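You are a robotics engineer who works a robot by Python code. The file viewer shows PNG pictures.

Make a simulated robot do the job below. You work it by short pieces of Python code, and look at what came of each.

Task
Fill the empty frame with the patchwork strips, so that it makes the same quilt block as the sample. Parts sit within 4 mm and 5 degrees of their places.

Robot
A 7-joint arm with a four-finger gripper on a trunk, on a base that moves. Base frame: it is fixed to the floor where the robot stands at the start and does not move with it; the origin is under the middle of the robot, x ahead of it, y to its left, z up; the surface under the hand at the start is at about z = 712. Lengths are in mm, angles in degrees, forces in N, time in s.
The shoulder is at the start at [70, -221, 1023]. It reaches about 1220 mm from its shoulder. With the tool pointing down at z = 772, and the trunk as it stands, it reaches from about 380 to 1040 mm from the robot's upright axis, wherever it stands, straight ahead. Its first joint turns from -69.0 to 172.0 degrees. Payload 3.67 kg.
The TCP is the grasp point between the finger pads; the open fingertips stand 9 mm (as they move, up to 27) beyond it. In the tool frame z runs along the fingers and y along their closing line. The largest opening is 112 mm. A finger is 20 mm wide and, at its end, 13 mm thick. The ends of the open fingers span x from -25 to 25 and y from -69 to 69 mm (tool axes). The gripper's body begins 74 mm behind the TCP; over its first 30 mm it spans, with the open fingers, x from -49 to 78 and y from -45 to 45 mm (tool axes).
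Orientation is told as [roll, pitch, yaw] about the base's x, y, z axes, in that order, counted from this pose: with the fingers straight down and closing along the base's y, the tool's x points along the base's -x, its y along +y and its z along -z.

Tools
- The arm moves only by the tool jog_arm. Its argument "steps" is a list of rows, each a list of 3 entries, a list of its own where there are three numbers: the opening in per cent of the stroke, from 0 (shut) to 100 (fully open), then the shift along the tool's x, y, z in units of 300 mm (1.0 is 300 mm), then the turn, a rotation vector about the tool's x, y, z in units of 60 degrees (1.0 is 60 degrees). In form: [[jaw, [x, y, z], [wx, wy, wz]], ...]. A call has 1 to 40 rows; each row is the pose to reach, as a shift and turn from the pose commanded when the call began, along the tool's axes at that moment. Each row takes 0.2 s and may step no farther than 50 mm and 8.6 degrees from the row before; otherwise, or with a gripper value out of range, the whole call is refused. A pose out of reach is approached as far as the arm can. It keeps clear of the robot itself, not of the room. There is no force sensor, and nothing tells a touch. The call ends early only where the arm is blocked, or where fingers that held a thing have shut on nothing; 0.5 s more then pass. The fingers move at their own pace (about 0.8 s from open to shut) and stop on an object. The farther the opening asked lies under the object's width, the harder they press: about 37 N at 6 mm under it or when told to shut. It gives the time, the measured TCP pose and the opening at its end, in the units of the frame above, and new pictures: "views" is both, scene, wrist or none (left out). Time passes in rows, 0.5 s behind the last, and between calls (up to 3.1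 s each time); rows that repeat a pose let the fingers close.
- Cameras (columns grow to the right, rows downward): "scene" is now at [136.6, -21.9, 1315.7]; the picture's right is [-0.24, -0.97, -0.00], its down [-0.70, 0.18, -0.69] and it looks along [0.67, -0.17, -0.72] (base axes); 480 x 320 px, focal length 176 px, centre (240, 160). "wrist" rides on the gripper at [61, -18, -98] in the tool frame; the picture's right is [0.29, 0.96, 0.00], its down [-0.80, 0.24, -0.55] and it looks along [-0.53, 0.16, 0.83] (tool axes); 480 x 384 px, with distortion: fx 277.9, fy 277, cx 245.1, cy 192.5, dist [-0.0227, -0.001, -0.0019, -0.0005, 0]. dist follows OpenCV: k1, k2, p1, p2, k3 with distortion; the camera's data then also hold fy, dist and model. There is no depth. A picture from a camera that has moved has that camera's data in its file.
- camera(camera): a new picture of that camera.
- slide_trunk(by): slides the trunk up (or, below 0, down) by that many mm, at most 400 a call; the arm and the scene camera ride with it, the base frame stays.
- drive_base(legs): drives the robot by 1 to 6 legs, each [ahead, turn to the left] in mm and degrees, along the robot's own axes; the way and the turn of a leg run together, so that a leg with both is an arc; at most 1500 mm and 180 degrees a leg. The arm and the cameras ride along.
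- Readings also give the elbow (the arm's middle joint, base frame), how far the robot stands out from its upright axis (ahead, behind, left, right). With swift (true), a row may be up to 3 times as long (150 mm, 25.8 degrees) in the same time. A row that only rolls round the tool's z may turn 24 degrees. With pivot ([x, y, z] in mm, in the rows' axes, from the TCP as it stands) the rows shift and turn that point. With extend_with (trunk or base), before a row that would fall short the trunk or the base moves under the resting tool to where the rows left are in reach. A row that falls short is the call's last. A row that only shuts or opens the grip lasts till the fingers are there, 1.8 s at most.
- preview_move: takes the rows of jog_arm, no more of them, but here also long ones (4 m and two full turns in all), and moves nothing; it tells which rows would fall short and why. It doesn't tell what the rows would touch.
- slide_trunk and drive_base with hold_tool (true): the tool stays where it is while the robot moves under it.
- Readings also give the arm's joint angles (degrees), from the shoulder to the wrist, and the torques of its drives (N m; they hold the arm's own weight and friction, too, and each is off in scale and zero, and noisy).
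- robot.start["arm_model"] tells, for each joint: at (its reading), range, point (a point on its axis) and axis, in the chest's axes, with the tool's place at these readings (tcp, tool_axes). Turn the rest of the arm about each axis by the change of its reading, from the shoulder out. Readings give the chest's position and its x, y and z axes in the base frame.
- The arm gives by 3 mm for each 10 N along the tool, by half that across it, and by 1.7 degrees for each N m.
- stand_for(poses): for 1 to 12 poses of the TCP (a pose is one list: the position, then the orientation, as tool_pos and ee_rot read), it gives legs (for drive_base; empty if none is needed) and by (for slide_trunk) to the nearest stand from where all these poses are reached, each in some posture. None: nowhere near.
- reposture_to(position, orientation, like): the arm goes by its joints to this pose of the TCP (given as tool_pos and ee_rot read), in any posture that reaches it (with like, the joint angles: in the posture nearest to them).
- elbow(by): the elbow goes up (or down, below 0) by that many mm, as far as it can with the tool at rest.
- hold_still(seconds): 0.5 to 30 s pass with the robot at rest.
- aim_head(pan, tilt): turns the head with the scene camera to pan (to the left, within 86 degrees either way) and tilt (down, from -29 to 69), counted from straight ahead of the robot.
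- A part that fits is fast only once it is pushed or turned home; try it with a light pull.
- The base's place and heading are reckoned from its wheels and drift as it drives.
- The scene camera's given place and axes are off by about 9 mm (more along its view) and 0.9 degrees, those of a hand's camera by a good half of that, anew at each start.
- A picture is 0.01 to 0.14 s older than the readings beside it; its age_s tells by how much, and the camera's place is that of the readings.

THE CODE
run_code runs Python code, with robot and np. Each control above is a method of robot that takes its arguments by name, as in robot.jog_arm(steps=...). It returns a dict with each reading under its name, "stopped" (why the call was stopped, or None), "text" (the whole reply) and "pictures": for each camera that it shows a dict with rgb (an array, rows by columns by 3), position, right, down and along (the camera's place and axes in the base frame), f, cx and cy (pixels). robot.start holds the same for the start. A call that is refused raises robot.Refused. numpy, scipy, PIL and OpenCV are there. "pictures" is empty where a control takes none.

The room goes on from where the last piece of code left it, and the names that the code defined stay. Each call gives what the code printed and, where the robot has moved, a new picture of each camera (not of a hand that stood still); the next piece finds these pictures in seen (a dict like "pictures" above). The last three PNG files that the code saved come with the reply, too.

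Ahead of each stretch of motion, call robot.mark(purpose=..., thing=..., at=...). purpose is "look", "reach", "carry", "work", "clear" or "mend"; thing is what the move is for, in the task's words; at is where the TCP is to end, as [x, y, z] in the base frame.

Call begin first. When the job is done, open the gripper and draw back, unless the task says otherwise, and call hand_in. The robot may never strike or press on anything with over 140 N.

Request:
begin()

```text
The code runs in /workdir/runs/start0.
time_s: 0.0
tool_pos: [473.6, 257.4, 1065.2]
ee_rot: [0.1, 0.0, -0.1]
opening: 112.1
joint angles: [121.6, 4.1, 91.7, 103.1, 121.5, 86.7, -81.4]
joint torques: [42.0, 6.21, 9.83, -12.52, -0.35, -0.15, 0.06]
elbow: [514.1, -224.4, 1295.9]
trunk travel left (down, up): [-471.0, 369.0]
robot x, y, heading: [1.8, 1.2, -0.1]
stands out: [600.0, 280.0, 336.0, 303.0]
chest position: [1.0, -0.8, 1022.7]
chest axes: [[1.0, 0.0, -0.0002], [0.0, 1.0, 0.0001], [0.0002, -0.0001, 1.0]]
head pan, tilt: [-14.1, 46.2]
at 0 s; pictures: scene, wrist
```

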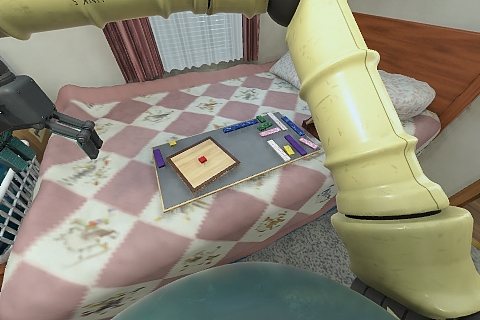

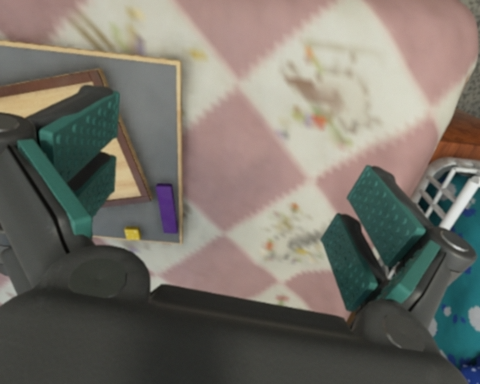

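```python
import cv2, json
from PIL import Image
print(robot.start.keys())
for k,v in robot.start.items():
    if k not in('pictures',): print(k,v)
for k,p in robot.start['pictures'].items():
    print(k,{a:b for a,b in p.items() if a!='rgb'})
def up(p,name,box=None,s=3):
    im=Image.fromarray(p['rgb'])
    if box: im=im.crop(box)
    im=im.resize((im.width*s,im.height*s),Image.BICUBIC); im.save(name)
up(robot.start['pictures']['scene'],'a.png',None,3)
up(robot.start['pictures']['scene'],'b.png',(140,95,340,225),7)
```

```text
dict_keys(['stopped', 'text', 'time_s', 'tool_pos', 'ee_rot', 'opening', 'joint angles', 'joint torques', 'elbow', 'trunk travel left (down, up)', 'robot x, y, heading', 'stands out', 'chest position', 'chest axes', 'head pan, tilt', 'pictures', 'arm_model'])
stopped None
text time_s: 0.0
tool_pos: [473.6, 257.4, 1065.2]
ee_rot: [0.1, 0.0, -0.1]
opening: 112.1
joint angles: [121.6, 4.1, 91.7, 103.1, 121.5, 86.7, -81.4]
joint torques: [42.0, 6.21, 9.83, -12.52, -0.35, -0.15, 0.06]
elbow: [514.1, -224.4, 1295.9]
trunk travel left (down, up): [-471.0, 369.0]
robot x, y, heading: [1.8, 1.2, -0.1]
stands out: [600.0, 280.0, 336.0, 303.0]
chest position: [1.0, -0.8, 1022.7]
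chest axes: [[1.0, 0.0, -0.0002], [0.0, 1.0, 0.0001], [0.0002, -0.0001, 1.0]]
head pan, tilt: [-14.1, 46.2]
time_s 0.0
tool_pos [473.6, 257.4, 1065.2]
ee_rot [0.1, 0.0, -0.1]
opening 112.1
joint angles [121.6, 4.1, 91.7, 103.1, 121.5, 86.7, -81.4]
joint torques [42.0, 6.21, 9.83, -12.52, -0.35, -0.15, 0.06]
elbow [514.1, -224.4, 1295.9]
trunk travel left (down, up) [-471.0, 369.0]
robot x, y, heading [1.8, 1.2, -0.1]
stands out [600.0, 280.0, 336.0, 303.0]
chest position [1.0, -0.8, 1022.7]
chest axes [[1.0, 0.0, -0.0002], [0.0, 1.0, 0.0001], [0.0002, -0.0001, 1.0]]
head pan, tilt [-14.1, 46.2]
arm_model {'at': [121.58, 4.09, 91.67, 103.15, 121.54, 86.66, -81.37], 'range': [[-66.0, 170.0], [-23.0, 147.0], [-147.0, 147.0], [2.0, 144.0], [-164.0, 164.0], [-115.0, 115.0], [-172.0, 172.0]], 'point': [[69.8, -136.1, 0.1], [69.8, -221.4, 0.1], [202.4, -232.5, 81.6], [513.3, -222.0, 274.1], [521.1, -64.6, 284.2], [472.5, 257.6, 265.2], [472.5, 257.6, 210.2]], 'axis': [[0.0, -1.0, 0.0001], [0.5238, -0.0001, -0.8518], [0.8497, -0.0713, 0.5225], [-0.5254, -0.0289, 0.8504], [-0.1489, 0.9871, -0.0584], [-0.9888, -0.1492, -0.0008], [0.0008, 0.0, -1.0]], 'slides': [False, False, False, False, False, False, False], 'tcp': [472.6, 257.6, 43.7], 'tool_axes': [[-1.0, 0.0009, -0.0008], [0.0009, 1.0, 0.0], [0.0008, 0.0, -1.0]]}
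scene {'position': array([ 136.6,  -21.9, 1315.7]), 'right': array([-2.439e-01, -9.698e-01, -1.000e-04]), 'down': array([-0.7005,  0.1762, -0.6916]), 'along': array([ 0.6707, -0.1686, -0.7223]), 'f': 175.9, 'cx': 240.0, 'cy': 160.0, 'age_s': 0.016}
wrist {'position': array([ 412.8,  238.2, 1164.2]), 'right': array([-2.881e-01,  9.577e-01, -5.000e-04]), 'down': array([0.7975, 0.2401, 0.5535]), 'along': array([ 0.5301,  0.1591, -0.8328]), 'f': 277.9, 'cx': 245.1, 'cy': 192.5, 'fy': 277.0, 'dist': array([-0.0227, -0.001 , -0.0019, -0.0005,  0.    ]), 'model': 'radial', 'age_s': 0.033}
at 0 s; pictures: a.png, b.png
```

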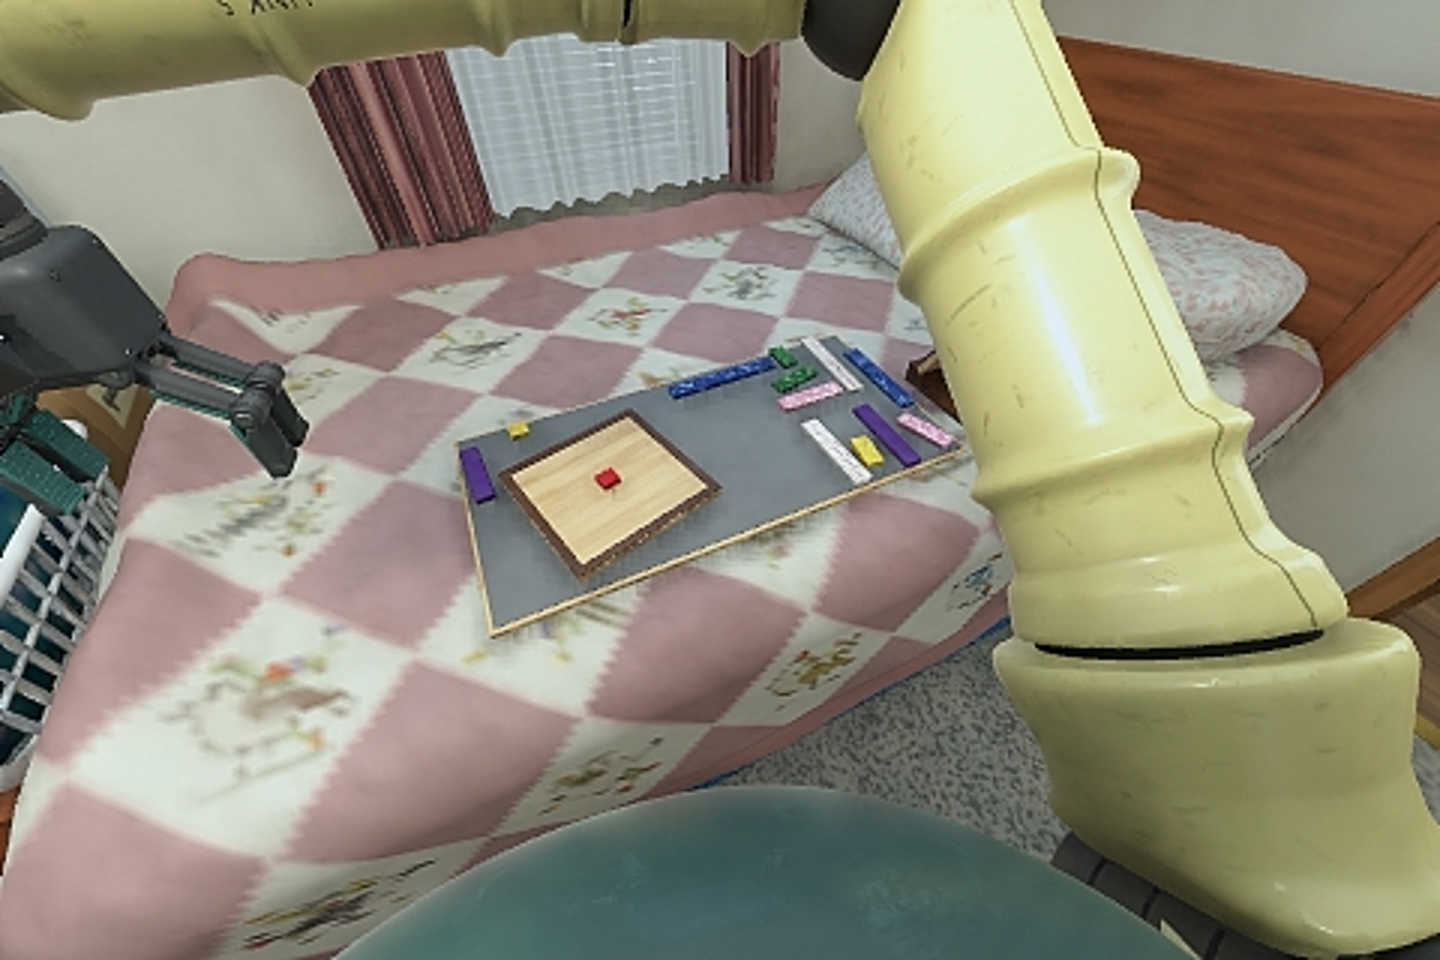

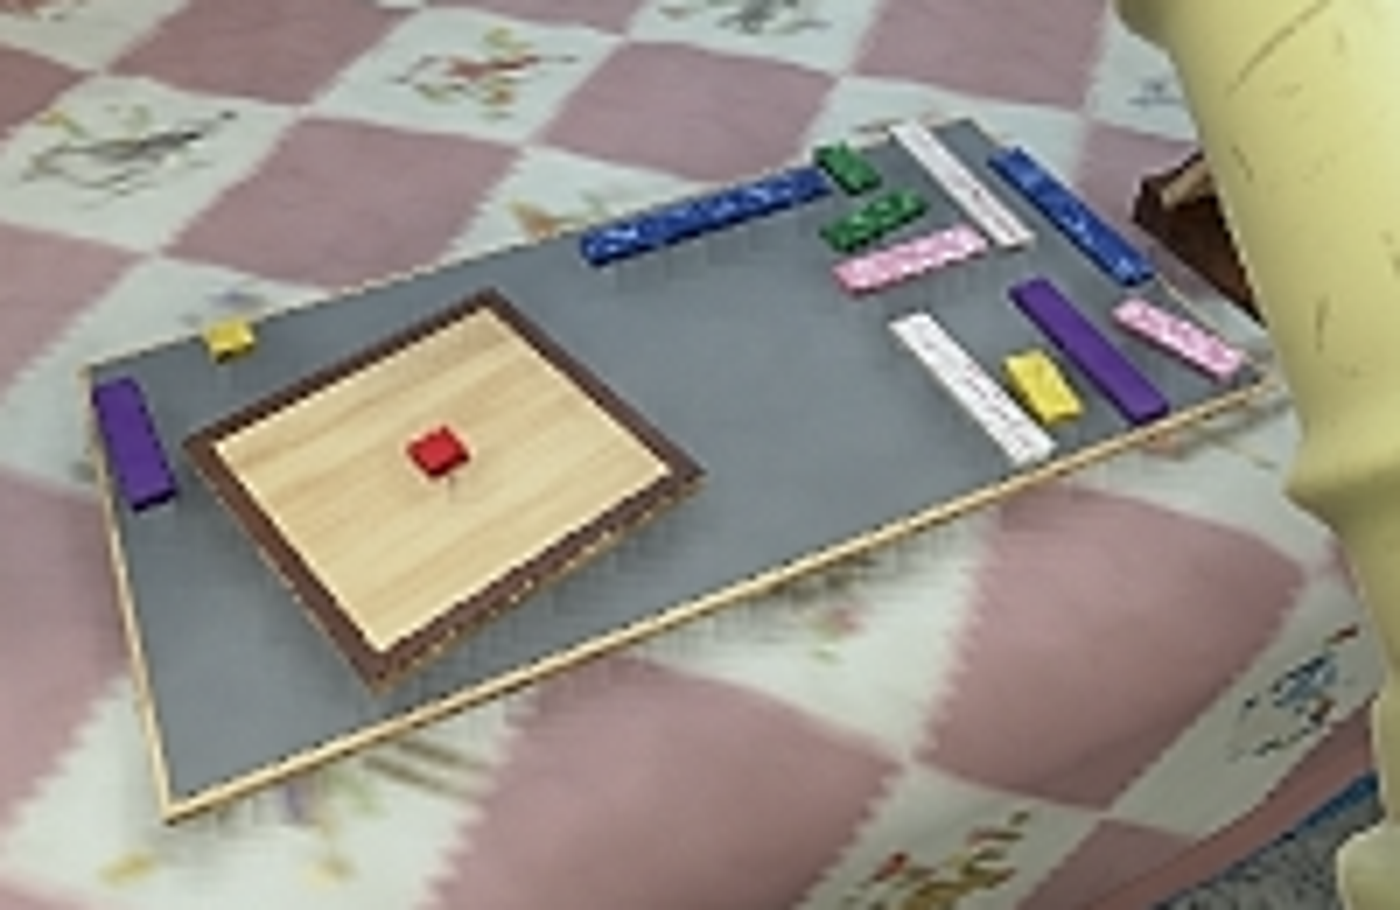

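```python
def ray(p,u,v):
    if 'dist' in p:
        K=np.array([[p['f'],0,p['cx']],[0,p.get('fy',p['f']),p['cy']],[0,0,1]])
        x,y=cv2.undistortPoints(np.array([[[u,v]]],float),K,np.array(p['dist']))[0,0]
    else: x=(u-p['cx'])/p['f']; y=(v-p['cy'])/p['f']
    return p['right']*x+p['down']*y+p['along']
def onz(p,u,v,z):
    r=ray(p,u,v); return p['position']+r*(z-p['position'][2])/r[2]
S0=robot.start['pictures']['scene']; W0=robot.start['pictures']['wrist']
def b2(u,v): return (140+u/7-0.5,95+v/7-0.5)
pts={'board1':(85,370),'board2':(168,818),'board3':(1290,380),'board4':(965,118),'fr1':(185,443),'fr2':(490,290),'fr3':(703,470),'fr4':(378,682),'red':(438,448),'purp a':(113,380),'purp b':(153,495),'y1':(230,333),'blue7a':(588,245),'blue7b':(825,175),'blue6a':(1003,152),'blue6b':(1137,272),'sample':(1140,190)}
for k,(u,v) in pts.items(): print(k,onz(S0,*b2(u,v),725).round())
for k,(u,v) in {'b2':(181,62),'b1':(183,241),'y1':(132,234),'pa':(169,232),'pb':(164,185),'fr1':(151,201),'fr4':(103,70)}.items(): print(k,onz(W0,u,v,725).round())
up(W0,'a.png',None,3)
```

```text
board1 [878. 247. 725.]
board2 [502. 173. 725.]
board3 [ 658. -581.  725.]
board4 [1040. -493.  725.]
fr1 [784. 175. 725.]
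fr2 [898. -45. 725.]
fr3 [ 675. -157.  725.]
fr4 [560.  62. 725.]
red [738.  10. 725.]
purp a [862. 227. 725.]
purp b [740. 193. 725.]
y1 [894. 147. 725.]
blue7a [ 936. -128.  725.]
blue7b [ 984. -342.  725.]
blue6a [ 980. -503.  725.]
blue6b [ 797. -535.  725.]
sample [ 898. -591.  725.]
b2 [501. 168. 725.]
b1 [852. 230. 725.]
y1 [863. 123. 725.]
pa [834. 198. 725.]
pb [720. 172. 725.]
fr1 [764. 153. 725.]
fr4 [545.  58. 725.]
at 0 s; pictures: a.png
```

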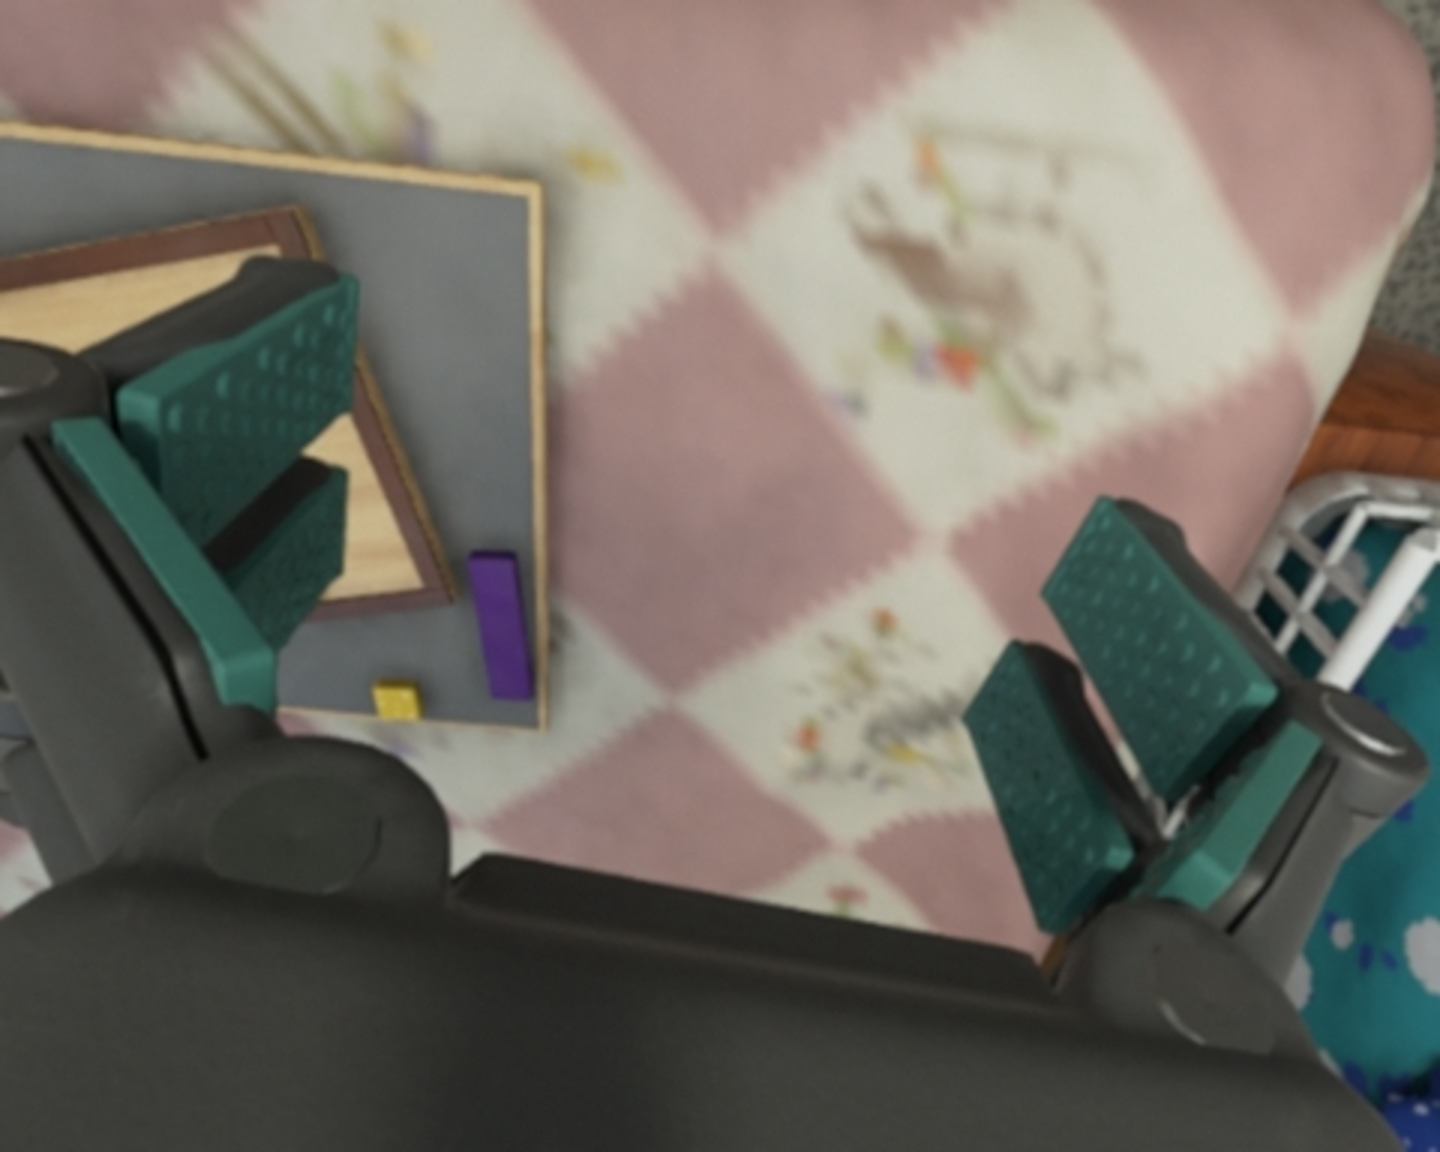

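```python
from scipy.spatial.transform import Rotation as Rot, Slerp
R0=np.diag([-1.,1,-1])
def Rm(rpy): return Rot.from_euler('xyz',rpy,degrees=True).as_matrix()@R0
def rpy_of(R): return Rot.from_matrix(R@R0).as_euler('xyz',degrees=True)
cmd={'p':np.array(robot.start['tool_pos']),'R':Rm([0,0,0]),'jaw':100.}
LOG=[]; VIEWS=[]
def addview(r,tag):
    if 'wrist' in r['pictures']:
        VIEWS.append(dict(tag=tag,pic=r['pictures']['wrist'],pos=np.array(r['tool_pos']),rot=np.array(r['ee_rot']),open=r['opening'],cp=cmd['p'].copy(),cR=cmd['R'].copy(),q=r['joint angles']))
addview(robot.start,'start')
def rows_from(poses):
    rows=[]
    for p,R,j in poses:
        d=cmd['R'].T@(p-cmd['p'])/300
        w=Rot.from_matrix(cmd['R'].T@R).as_rotvec(degrees=True)/60
        rows.append([float(j),[float(x) for x in d],[float(x) for x in w]])
    return rows
def run(poses,tag,views='wrist'):
    global last
    r=robot.jog_arm(steps=rows_from(poses),views=views)
    cmd['p'],cmd['R'],cmd['jaw']=np.array(poses[-1][0],float),poses[-1][1],poses[-1][2]
    last=r; addview(r,tag); LOG.append((tag,cmd['p'].copy(),rpy_of(cmd['R']),r))
    print(tag,'| view',len(VIEWS)-1,'| stopped',r['stopped'],'| t',r['time_s'],'| pos',r['tool_pos'],'cmd',cmd['p'].round(1),'| rot',r['ee_rot'],'cmd',rpy_of(cmd['R']).round(1),'| open',r['opening'])
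    print('   q',r['joint angles'],'tq',r['joint torques'],'elbow',r['elbow'],'chest',r['chest position'])
    return r
def line(p1,rpy1,jaw=None,v=42,w=7.5,nmin=2):
    p0,Ra=cmd['p'],cmd['R']; p1=np.array(p1,float); Rb=Rm(rpy1)
    rv=Rot.from_matrix(Ra.T@Rb).as_rotvec()
    n=int(np.ceil(max(np.linalg.norm(p1-p0)/v,np.degrees(np.linalg.norm(rv))/w)))+1
    n=max(n,nmin)
    wts=np.ones(n); wts[0]=wts[-1]=0.5
    s=np.cumsum(wts)/wts.sum()
    j=cmd['jaw'] if jaw is None else jaw
    return [(p0+(p1-p0)*t,Ra@Rot.from_rotvec(rv*t).as_matrix(),j) for t in s]
P=line([640,-10,970],[0,0,0])
print(robot.preview_move(steps=rows_from(P))['text'])
robot.mark(purpose='look',thing='the empty frame and the sample',at=[640,-10,970])
r=run(P,'look frame','both')
up(r['pictures']['wrist'],'a.png'); up(r['pictures']['scene'],'b.png')
```

```text
every row is in reach
look frame | view 1 | stopped None | t 2.3 | pos [639.3, -11.5, 969.7] cmd [640. -10. 970.] | rot [0.2, 0.0, 0.0] cmd [0. 0. 0.] | open 112.1
   q [113.2, 32.4, 82.1, 110.6, 110.0, 87.6, -103.5] tq [46.73, -4.94, 10.27, -9.2, -0.51, -0.17, 0.09] elbow [494.2, -468.8, 1198.1] chest [0.9, -1.0, 1022.7]
at 2 s; pictures: scene, wrist, a.png, b.png
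```

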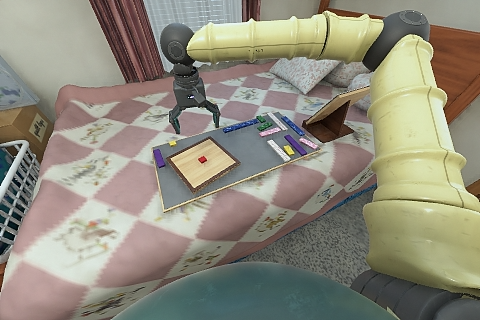

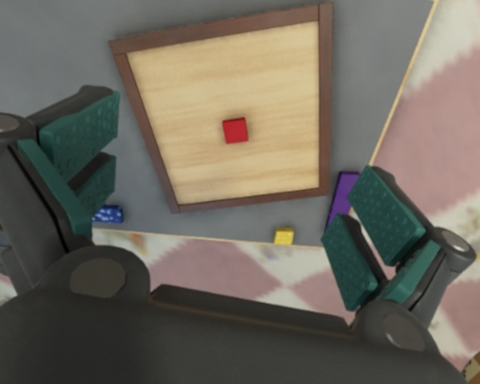

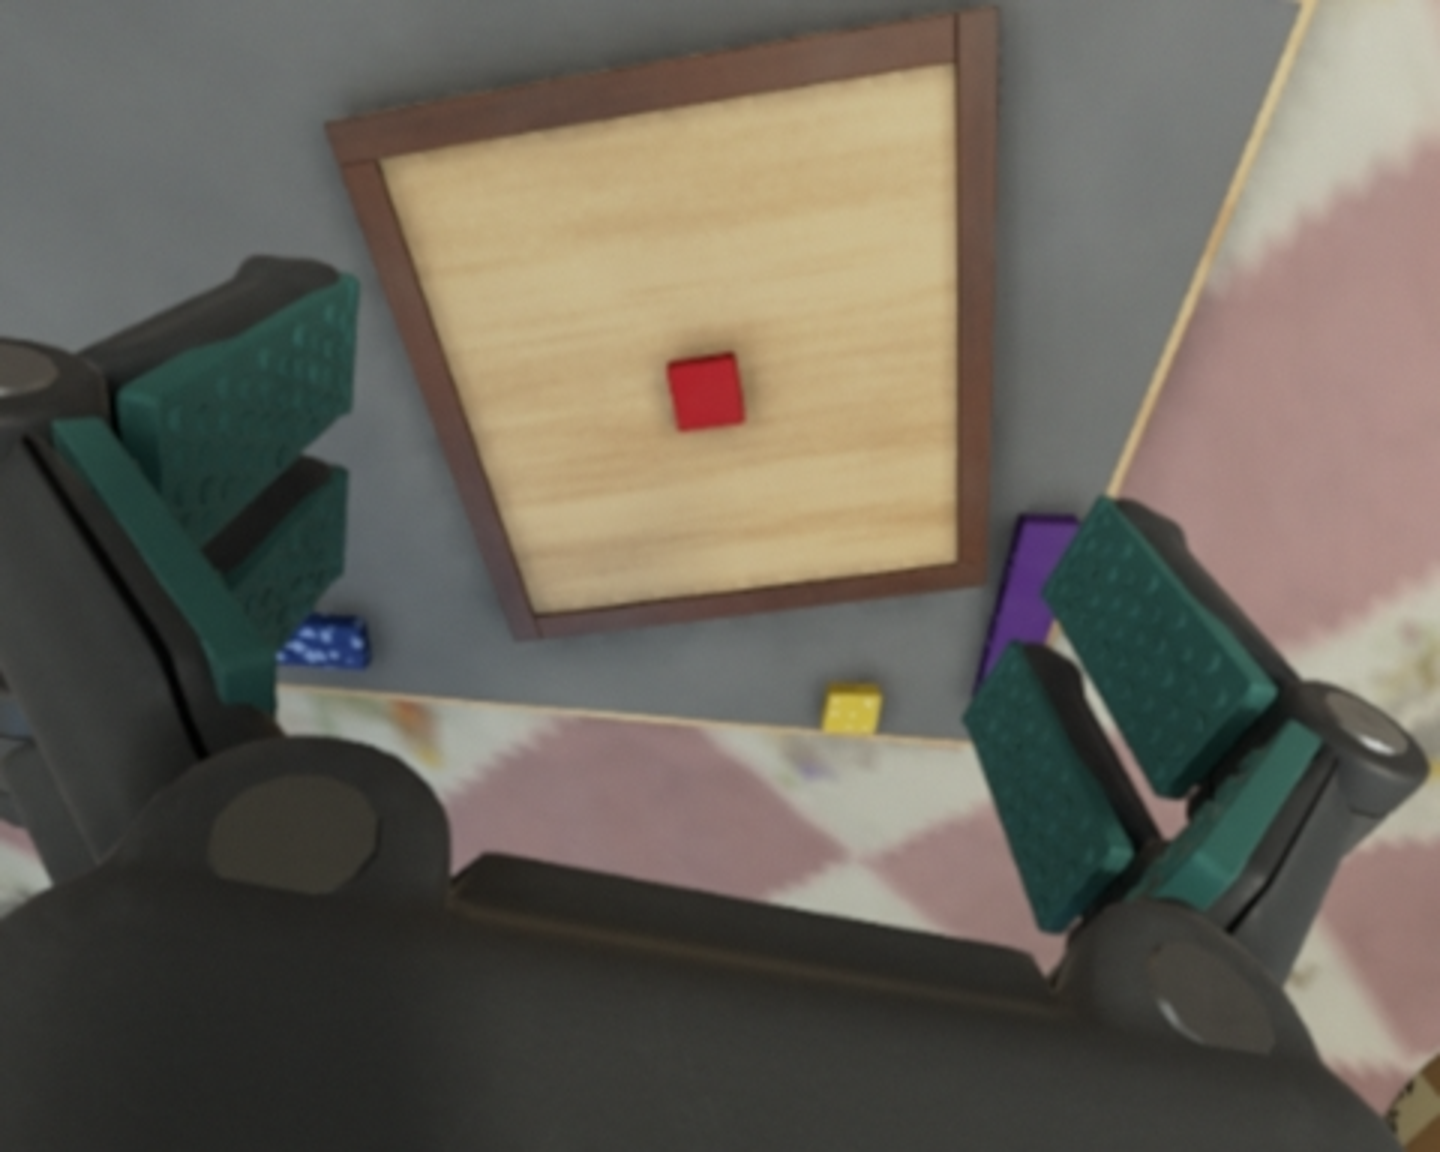

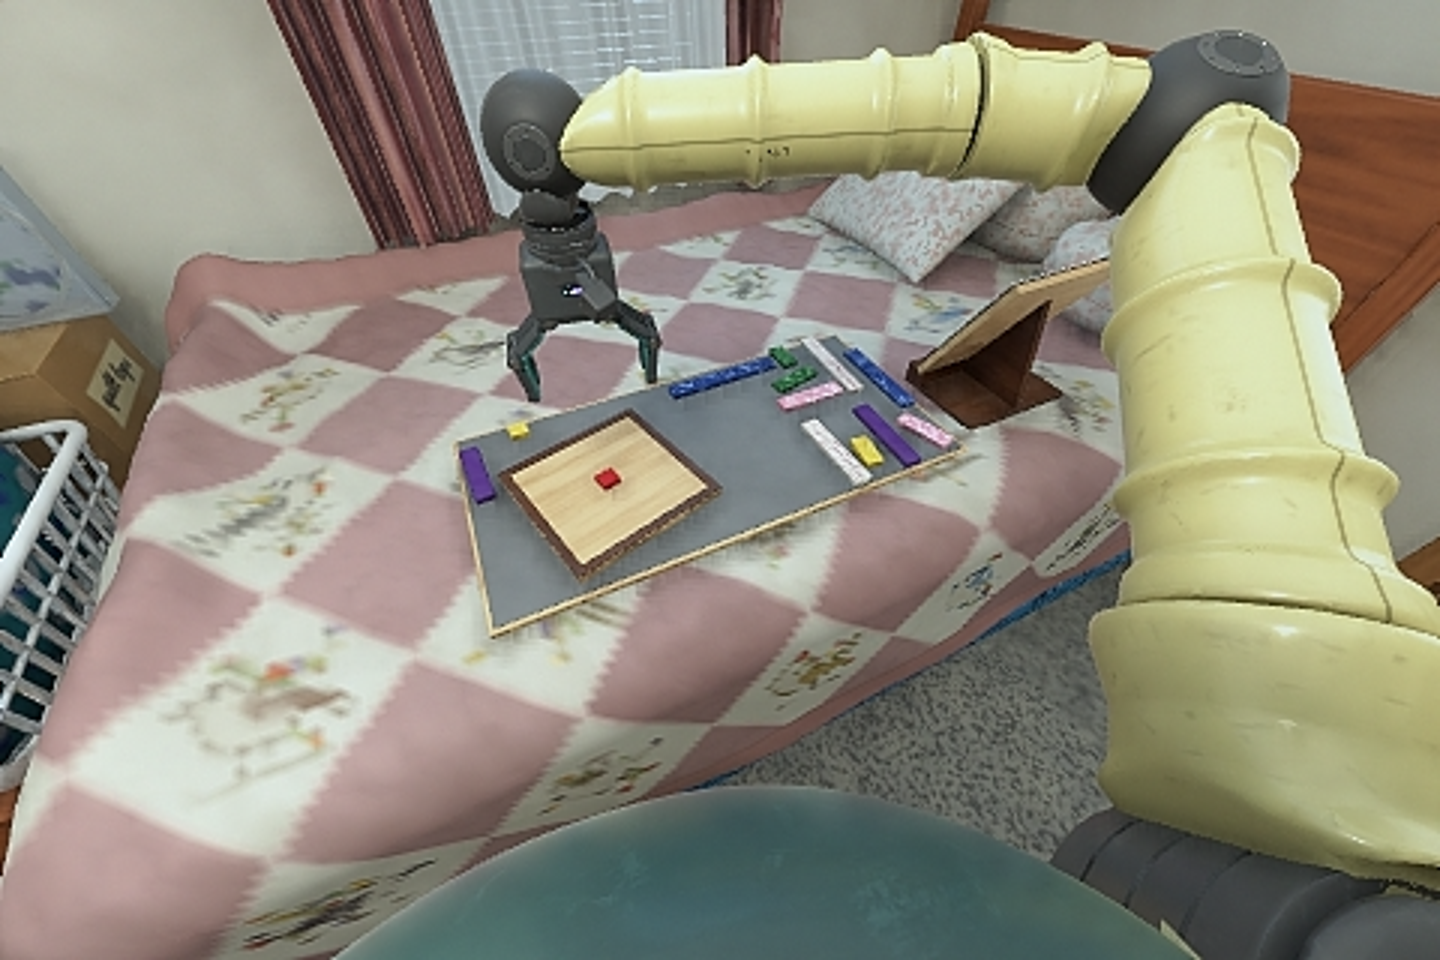

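```python
S1=r['pictures']['scene']
def avg(cam,n=6):
    ps=[robot.camera(camera=cam)['pictures'][cam] for i in range(n)]
    p=dict(ps[-1]); p['f32']=np.mean([q['rgb'].astype(np.float32) for q in ps],0); p['rgb']=p['f32'].round().astype(np.uint8); return p
S1=avg('scene'); VIEWS[-1]['pic']=avg('wrist')
up(S1,'a.png',(280,70,400,160),10)
def t3(u,v): return ((u+0.5)/3-0.5,(v+0.5)/3-0.5)
for k,(u,v) in {'base near':(968,428),'base right':(1062,395),'base left':(908,383)}.items(): print(k,onz(S1,*t3(u,v),720).round())
W1=VIEWS[1]['pic']
def tri(obs):
    A=np.zeros((3,3));b=np.zeros(3)
    for p,u,v in obs:
        d=ray(p,u,v); d/=np.linalg.norm(d); M=np.eye(3)-np.outer(d,d); A+=M;b+=M@p['position']
    X=np.linalg.solve(A,b)
    return X,[round(float(np.linalg.norm(np.cross(X-p['position'],ray(p,u,v)/np.linalg.norm(ray(p,u,v))))),1) for p,u,v in obs]
print(tri([(W0,*t3(276,245)),(W1,*t3(953,65))]))
print(tri([(W0,*t3(422,588)),(W1,*t3(956,562))]))
print(tri([(W0,*t3(398,704)),(W1,*t3(852,714))]))
print({a:b for a,b in W1.items() if a not in('rgb','f32')})
up(W1,'b.png',(100,0,380,260),5)
```

```text
base near [ 709. -606.  720.]
base right [ 750. -827.  720.]
base left [ 853. -568.  720.]
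(array([566.49659014,  43.70027136, 726.86841874]), [1.3, 1.3])
(array([755.90060709, 132.6574148 , 728.09252643]), [0.7, 0.7])
(array([868.45132511, 123.14746814, 721.83214504]), [0.9, 0.9])
{'position': array([ 579.5,  -32.4, 1068. ]), 'right': array([-0.288 ,  0.9576,  0.0026]), 'down': array([0.7971, 0.2382, 0.5548]), 'along': array([ 0.5307,  0.1618, -0.832 ]), 'f': 277.9, 'cx': 245.1, 'cy': 192.5, 'fy': 277.0, 'dist': array([-0.0227, -0.001 , -0.0019, -0.0005,  0.    ]), 'model': 'radial', 'age_s': 0.042}
at 2 s; pictures: a.png, b.png
```

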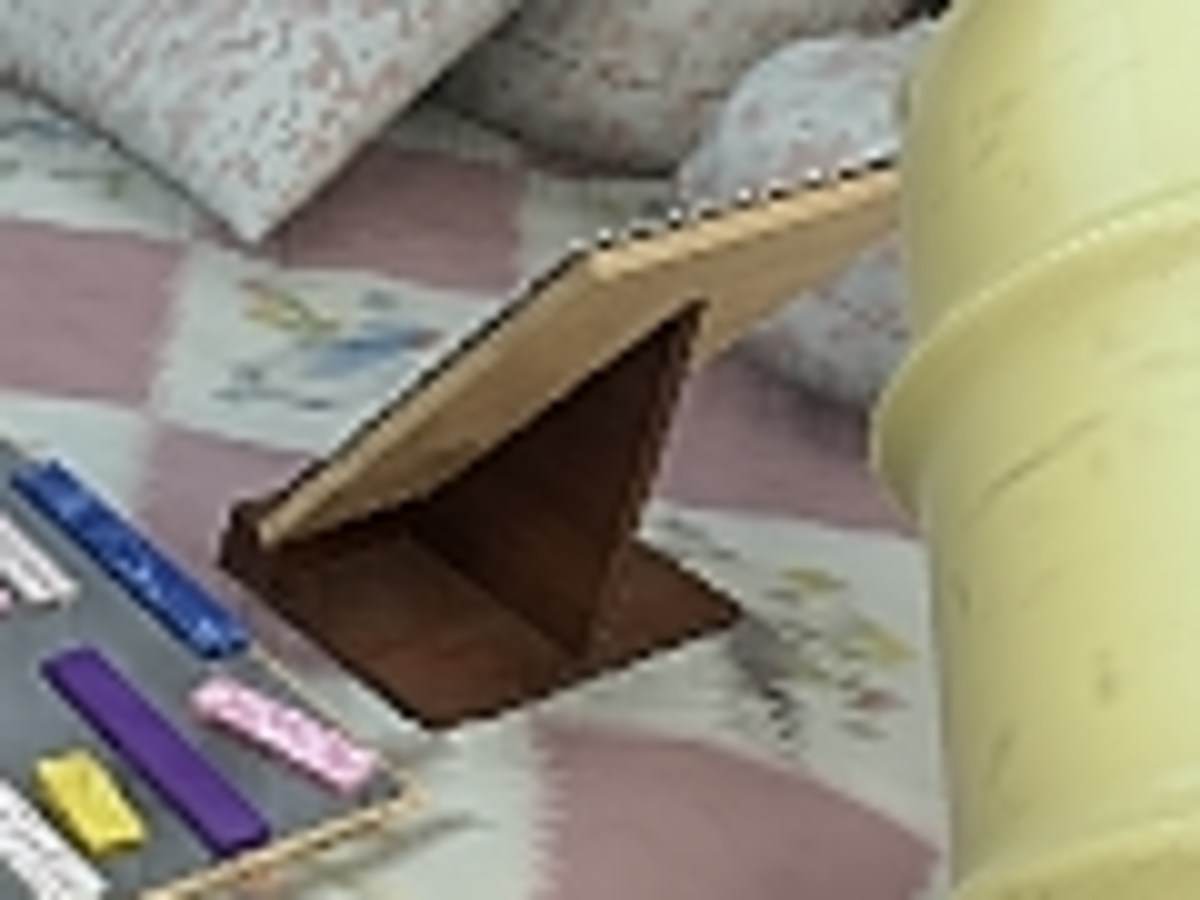

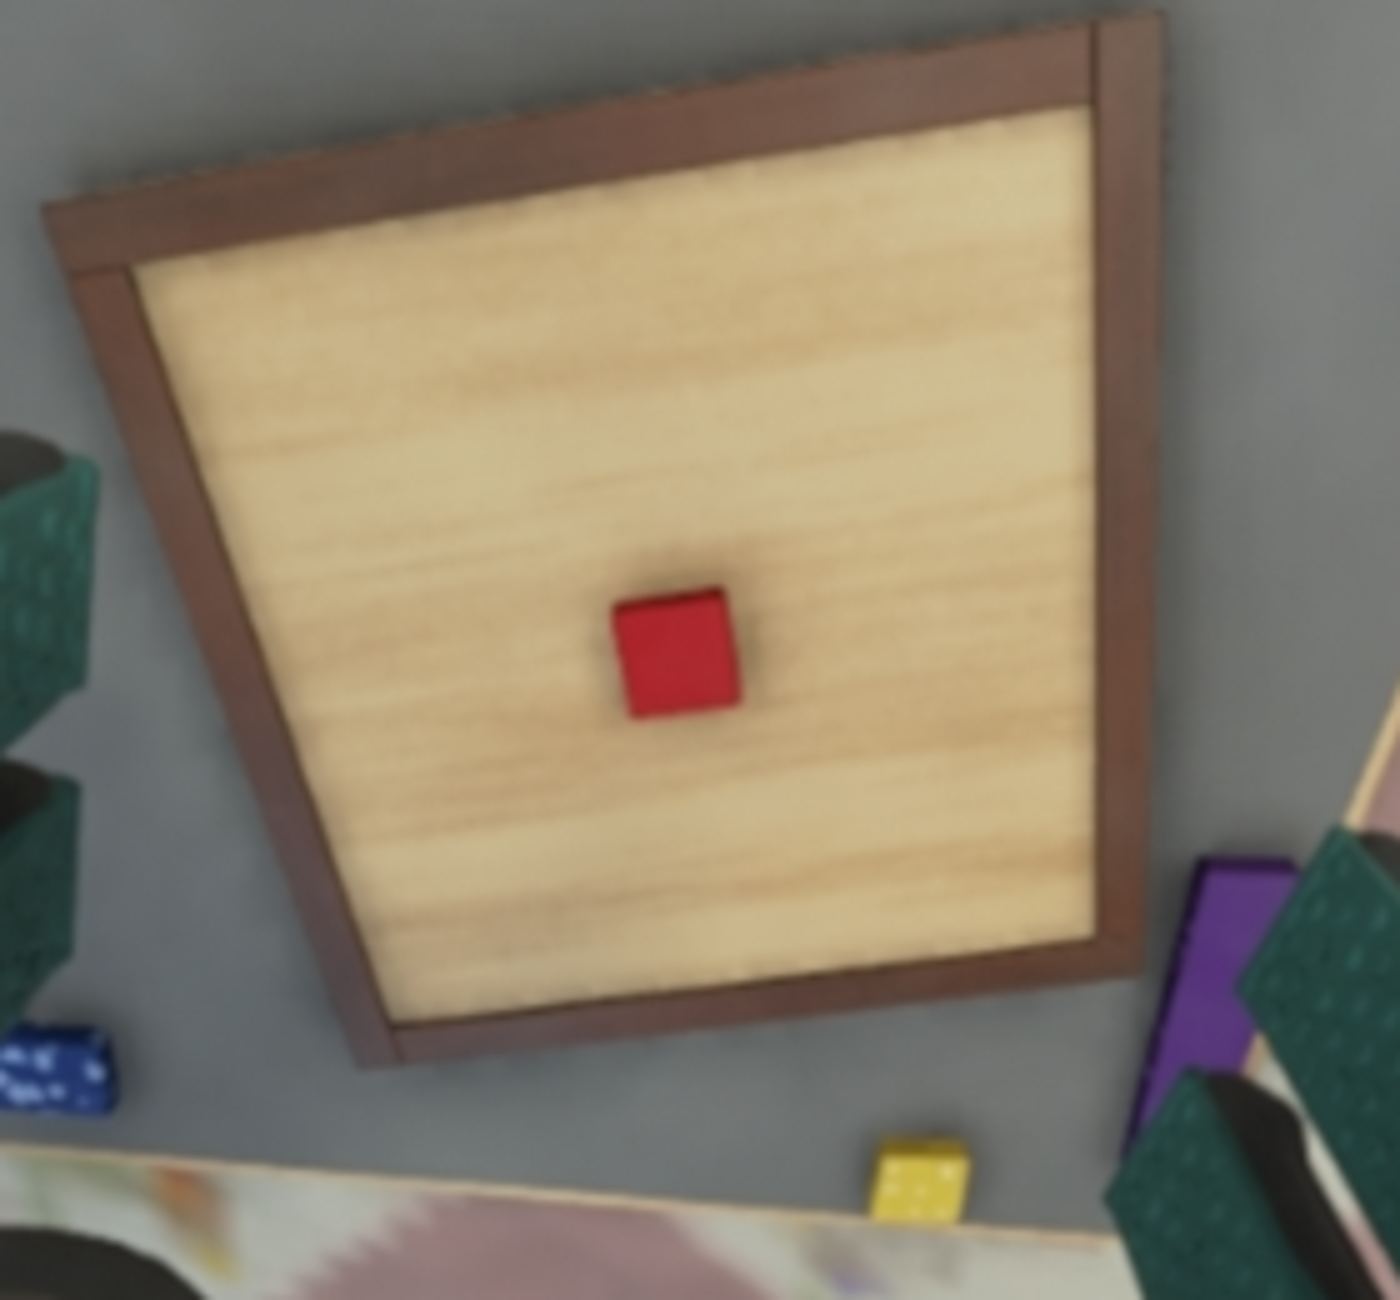

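```python
K=np.array([[277.9,0,245.1],[0,277.0,192.5],[0,0,1]]); DIST=np.array(W1['dist'])
for v in VIEWS:
    R=Rm(v['rot']); p=v['pic']; print(R.T@(p['position']-v['pos']), (R.T@np.c_[p['right'],p['down'],p['along']]).round(4).T.tolist())
v=VIEWS[1]; R=Rm(v['rot']); p=v['pic']
tC0=R.T@(p['position']-v['pos']); RC0=Rot.from_matrix(R.T@np.c_[p['right'],p['down'],p['along']]).as_matrix()
def projc(Xc):
    x=Xc[...,0]/Xc[...,2]; y=Xc[...,1]/Xc[...,2]; r2=x*x+y*y; k1,k2,p1,p2,_=DIST
    f=1+k1*r2+k2*r2*r2
    return np.stack([K[0,0]*(x*f+2*p1*x*y+p2*(r2+2*x*x))+K[0,2],K[1,1]*(y*f+p1*(r2+2*y*y)+2*p2*x*y)+K[1,2]],-1)
def pred(pos,rpy,X):
    R=Rm(rpy); c=np.array(pos)+R@tC0; return projc((np.array(X,float)-c)@(R@RC0))
samp=np.array([[815,-560,725],[865,-795,725],[720,-825,910],[670,-590,910]])
strips=np.array([[910,-130,722],[1000,-480,722],[660,-540,722],[620,-350,722]])
ims=[]
for pos,rpy in [([790,-280,990],[0,0,-85]),([850,-540,1020],[0,0,-150]),([860,-560,1030],[0,0,-145]),([840,-520,1020],[-10,0,-140])]:
    im=W1['rgb'].copy()
    cv2.polylines(im,[pred(pos,rpy,samp).astype(np.int32)],True,(255,0,0),2)
    if rpy[2]>-100: cv2.polylines(im,[pred(pos,rpy,strips).astype(np.int32)],True,(0,0,255),2)
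    ims.append(im)
Image.fromarray(np.vstack([np.hstack(ims[:2]),np.hstack(ims[2:])])).save('a.png')
```

```text
[ 60.76639709 -19.13326981 -99.03354468] [[0.2898, 0.9572, 0.0022], [-0.7971, 0.2425, -0.5531], [-0.5298, 0.1586, 0.8331]]
[ 59.8        -20.55674164 -98.37235574] [[0.288, 0.9576, 0.0007], [-0.7971, 0.2401, -0.554], [-0.5307, 0.1589, 0.8326]]
at 2 s; pictures: a.png
```

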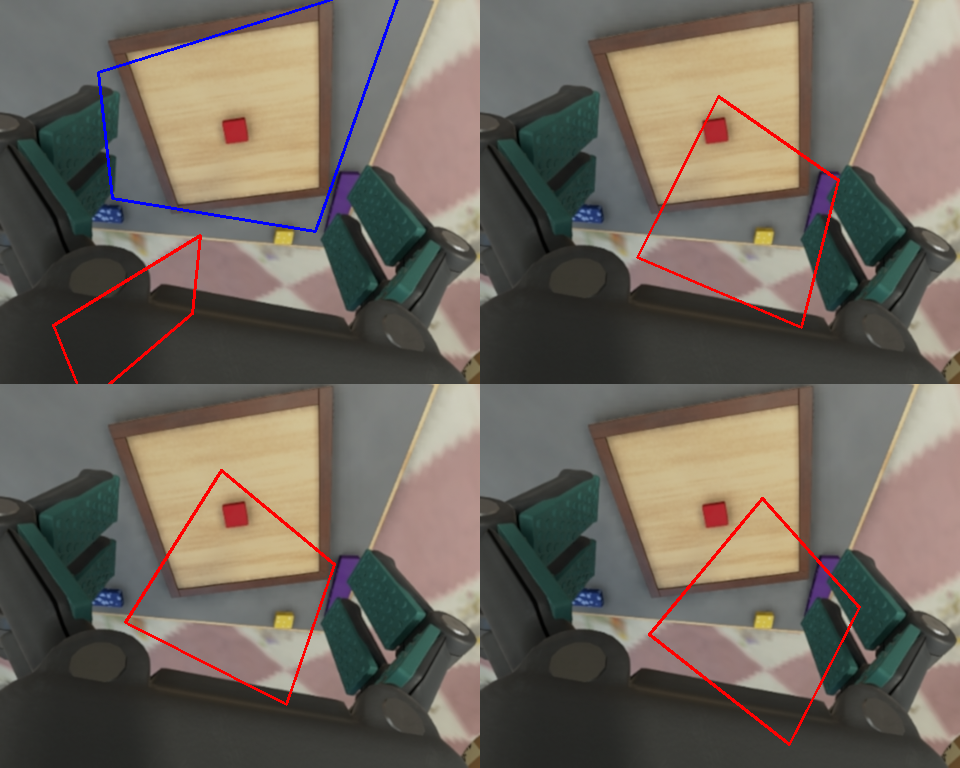

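```python
P=line([790,-270,1000],[0,0,-85])
print(robot.preview_move(steps=rows_from(P))['text'])
robot.mark(purpose='look',thing='the patchwork strips and the sample',at=[790,-270,1000])
r=run(P,'look strips'); VIEWS[-1]['pic']=avg('wrist')
up(VIEWS[-1]['pic'],'a.png')
P=line([865,-560,1040],[0,0,-145])
print(robot.preview_move(steps=rows_from(P))['text'])
```

```text
every row is in reach
look strips | view 2 | stopped None | t 6.0 | pos [788.9, -271.1, 1001.0] cmd [ 790. -270. 1000.] | rot [0.3, 0.1, -85.0] cmd [  0.   0. -85.] | open 112.1
   q [118.7, 46.1, 71.0, 92.1, 109.5, 91.4, -51.9] tq [48.08, -13.08, 10.84, -8.63, -0.38, -0.04, 0.14] elbow [415.6, -573.9, 1196.5] chest [-1.0, -0.9, 1022.3]
every row is in reach
at 6 s; pictures: scene, wrist, a.png
```

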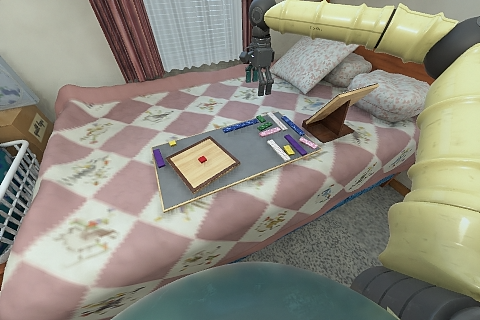

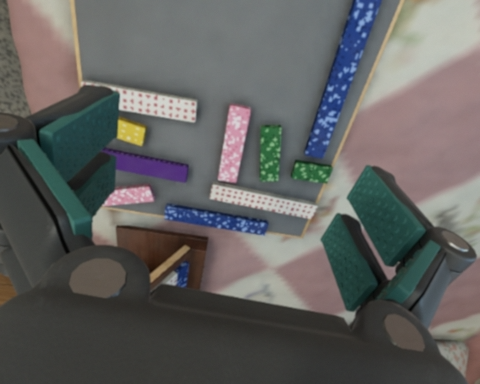

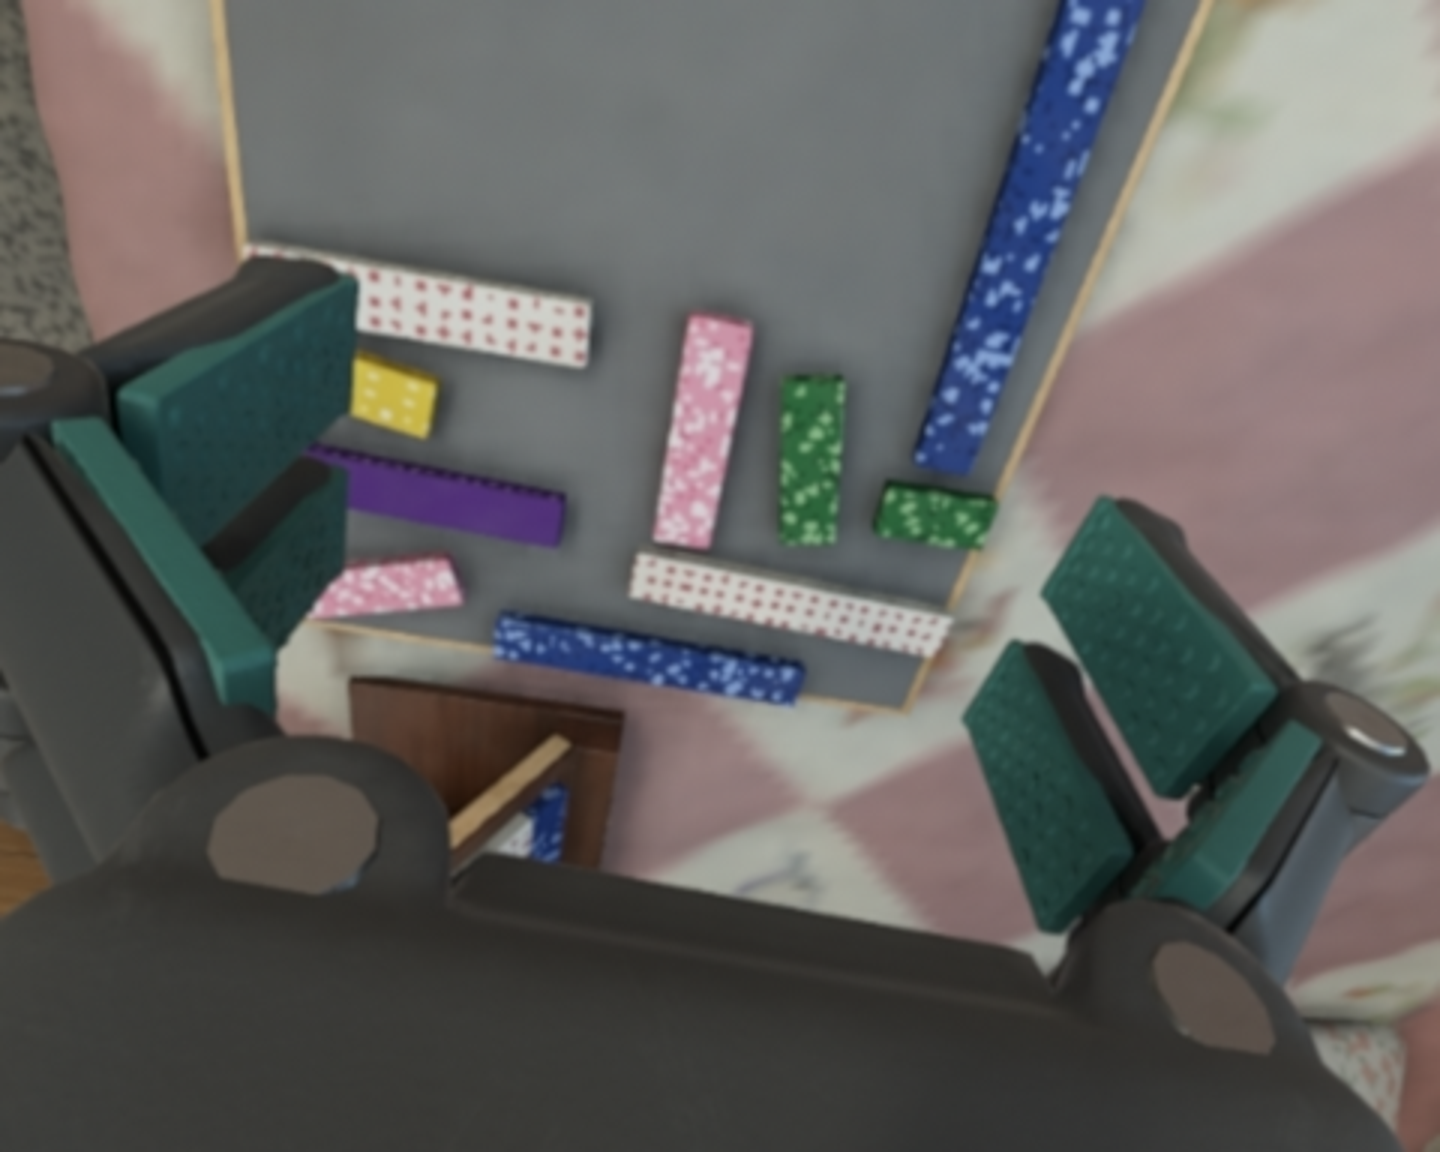

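```python
W2=VIEWS[2]['pic']
print(onz(W2,*t3(351,682),718),onz(W2,*t3(622,712),713))
print(tri([(W2,*t3(562,738)),(S1,280+264/10-.5,70+545/10-.5)]))
robot.mark(purpose='look',thing='the sample',at=[865,-560,1040])
r=run(P,'look sample'); VIEWS[-1]['pic']=avg('wrist')
up(VIEWS[-1]['pic'],'a.png')
```

```text
[ 673.60359789 -602.17804629  718.        ] [ 833.48558076 -570.03469713  713.        ]
(array([ 797.80625664, -539.5475683 ,  782.22471943]), [2.9, 2.9])
look sample | view 3 | stopped None | t 8.5 | pos [864.7, -561.0, 1040.2] cmd [ 865. -560. 1040.] | rot [-0.4, 0.2, -145.3] cmd [   0.    0. -145.] | open 112.1
   q [120.4, 49.9, 63.8, 61.8, 108.2, 97.2, -26.1] tq [49.32, -19.88, 7.84, -8.64, -0.42, -0.33, 0.18] elbow [390.0, -599.4, 1189.9] chest [1.4, -1.5, 1023.6]
at 8 s; pictures: scene, wrist, a.png
```

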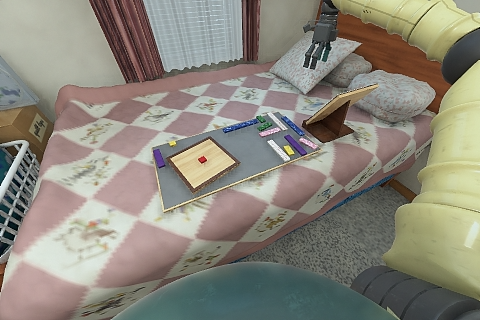

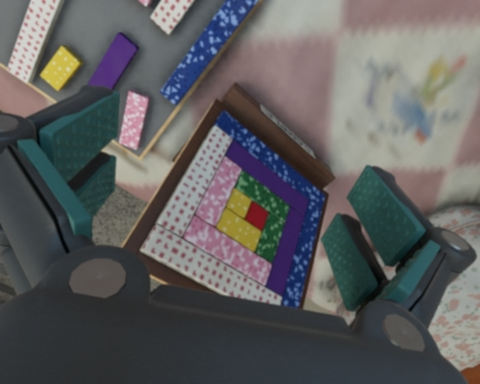

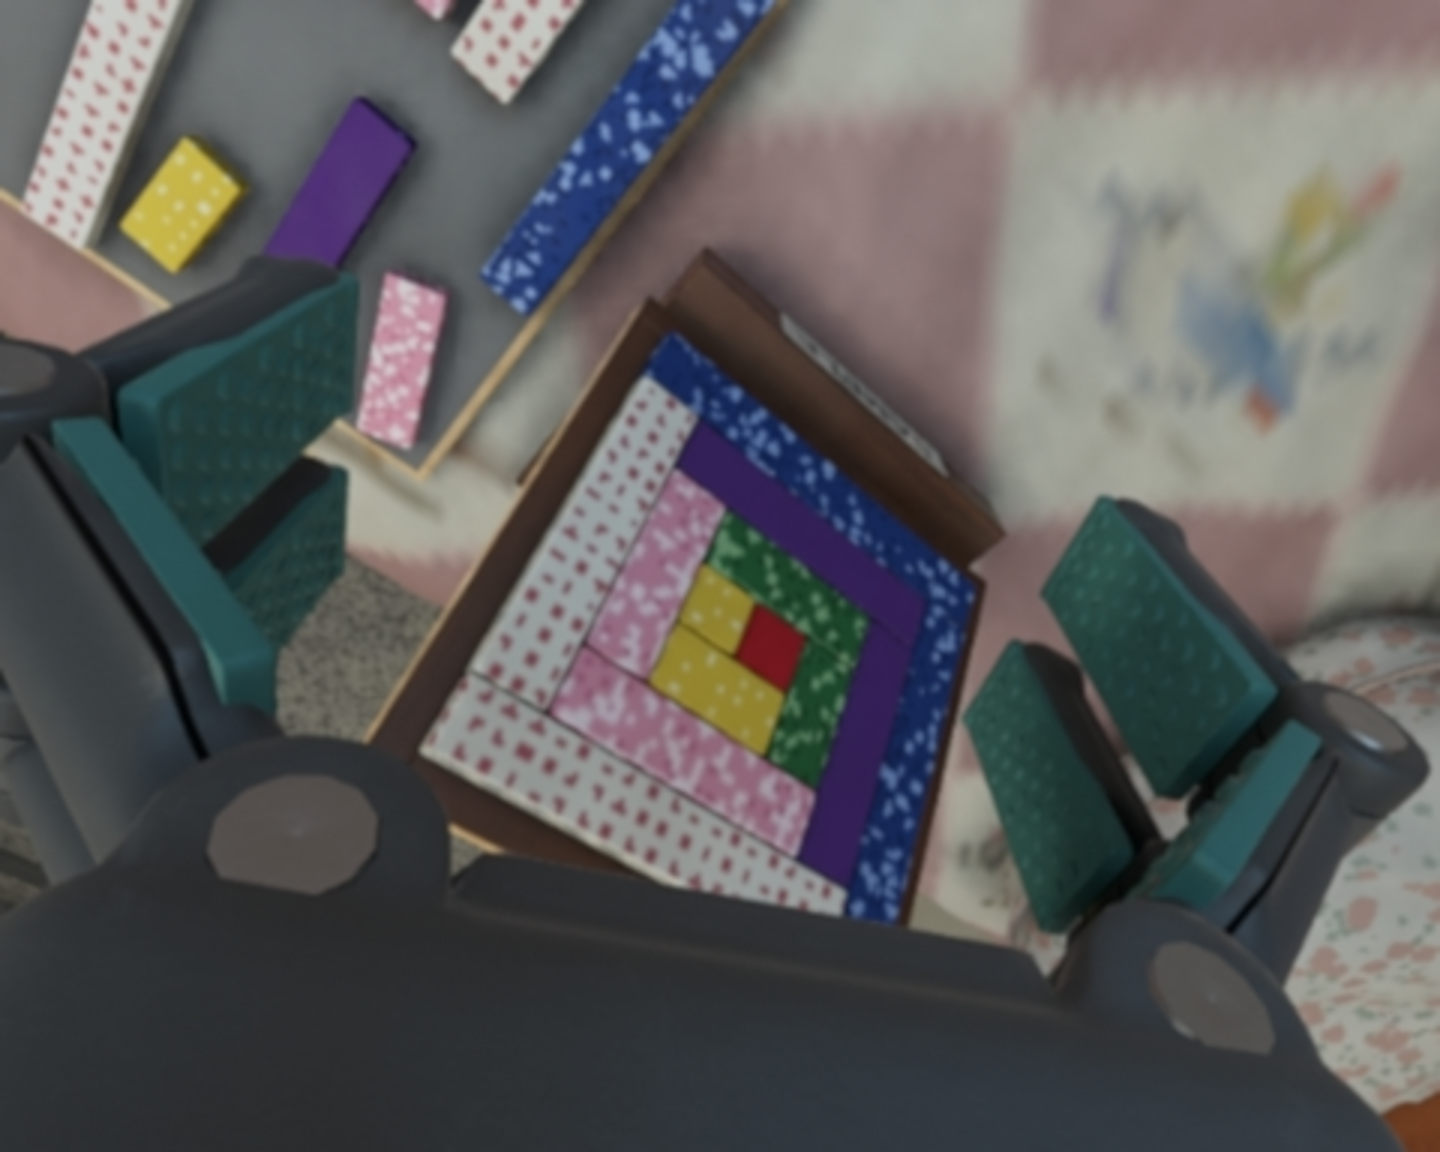

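```python
W3=VIEWS[3]['pic']
# sample upright as seen from the front: grid coords (col,row) with row 0 on top
src=np.array([t3(668,332),t3(421,748),t3(976,585),t3(552,712),t3(796,858),t3(926,598),t3(698,417),t3(651,680),t3(765,756),t3(727,510)],np.float32)
dst=np.array([(7,7),(7,0),(0,7),(6,1),(2,1),(1,6),(6,6),(5,2),(3,2),(5,5)],np.float32)*100+150
H,_=cv2.findHomography(src,dst)
print(np.linalg.det(H[:2,:2]/H[2,2]), (cv2.perspectiveTransform(src[None],H)[0]-dst).round())
im=cv2.warpPerspective(np.clip(W3['f32']*1.4,0,255).astype(np.uint8),H,(1000,1100),flags=cv2.INTER_CUBIC)
Image.fromarray(im).save('sample.png')
a=cv2.perspectiveTransform(np.array([[[250,210],[251,210],[250,211]]],np.float32),H)[0]; print('orientation kept:',np.linalg.det(np.array([a[1]-a[0],a[2]-a[0]]))>0)
```

```text
11.34632138493686 [[ 2. -2.]
 [ 4. -2.]
 [-1.  0.]
 [-5.  3.]
 [ 3. -3.]
 [ 2.  2.]
 [ 1.  3.]
 [-3.  4.]
 [ 0. -1.]
 [-2. -4.]]
orientation kept: True
at 8 s; pictures: sample.png
```

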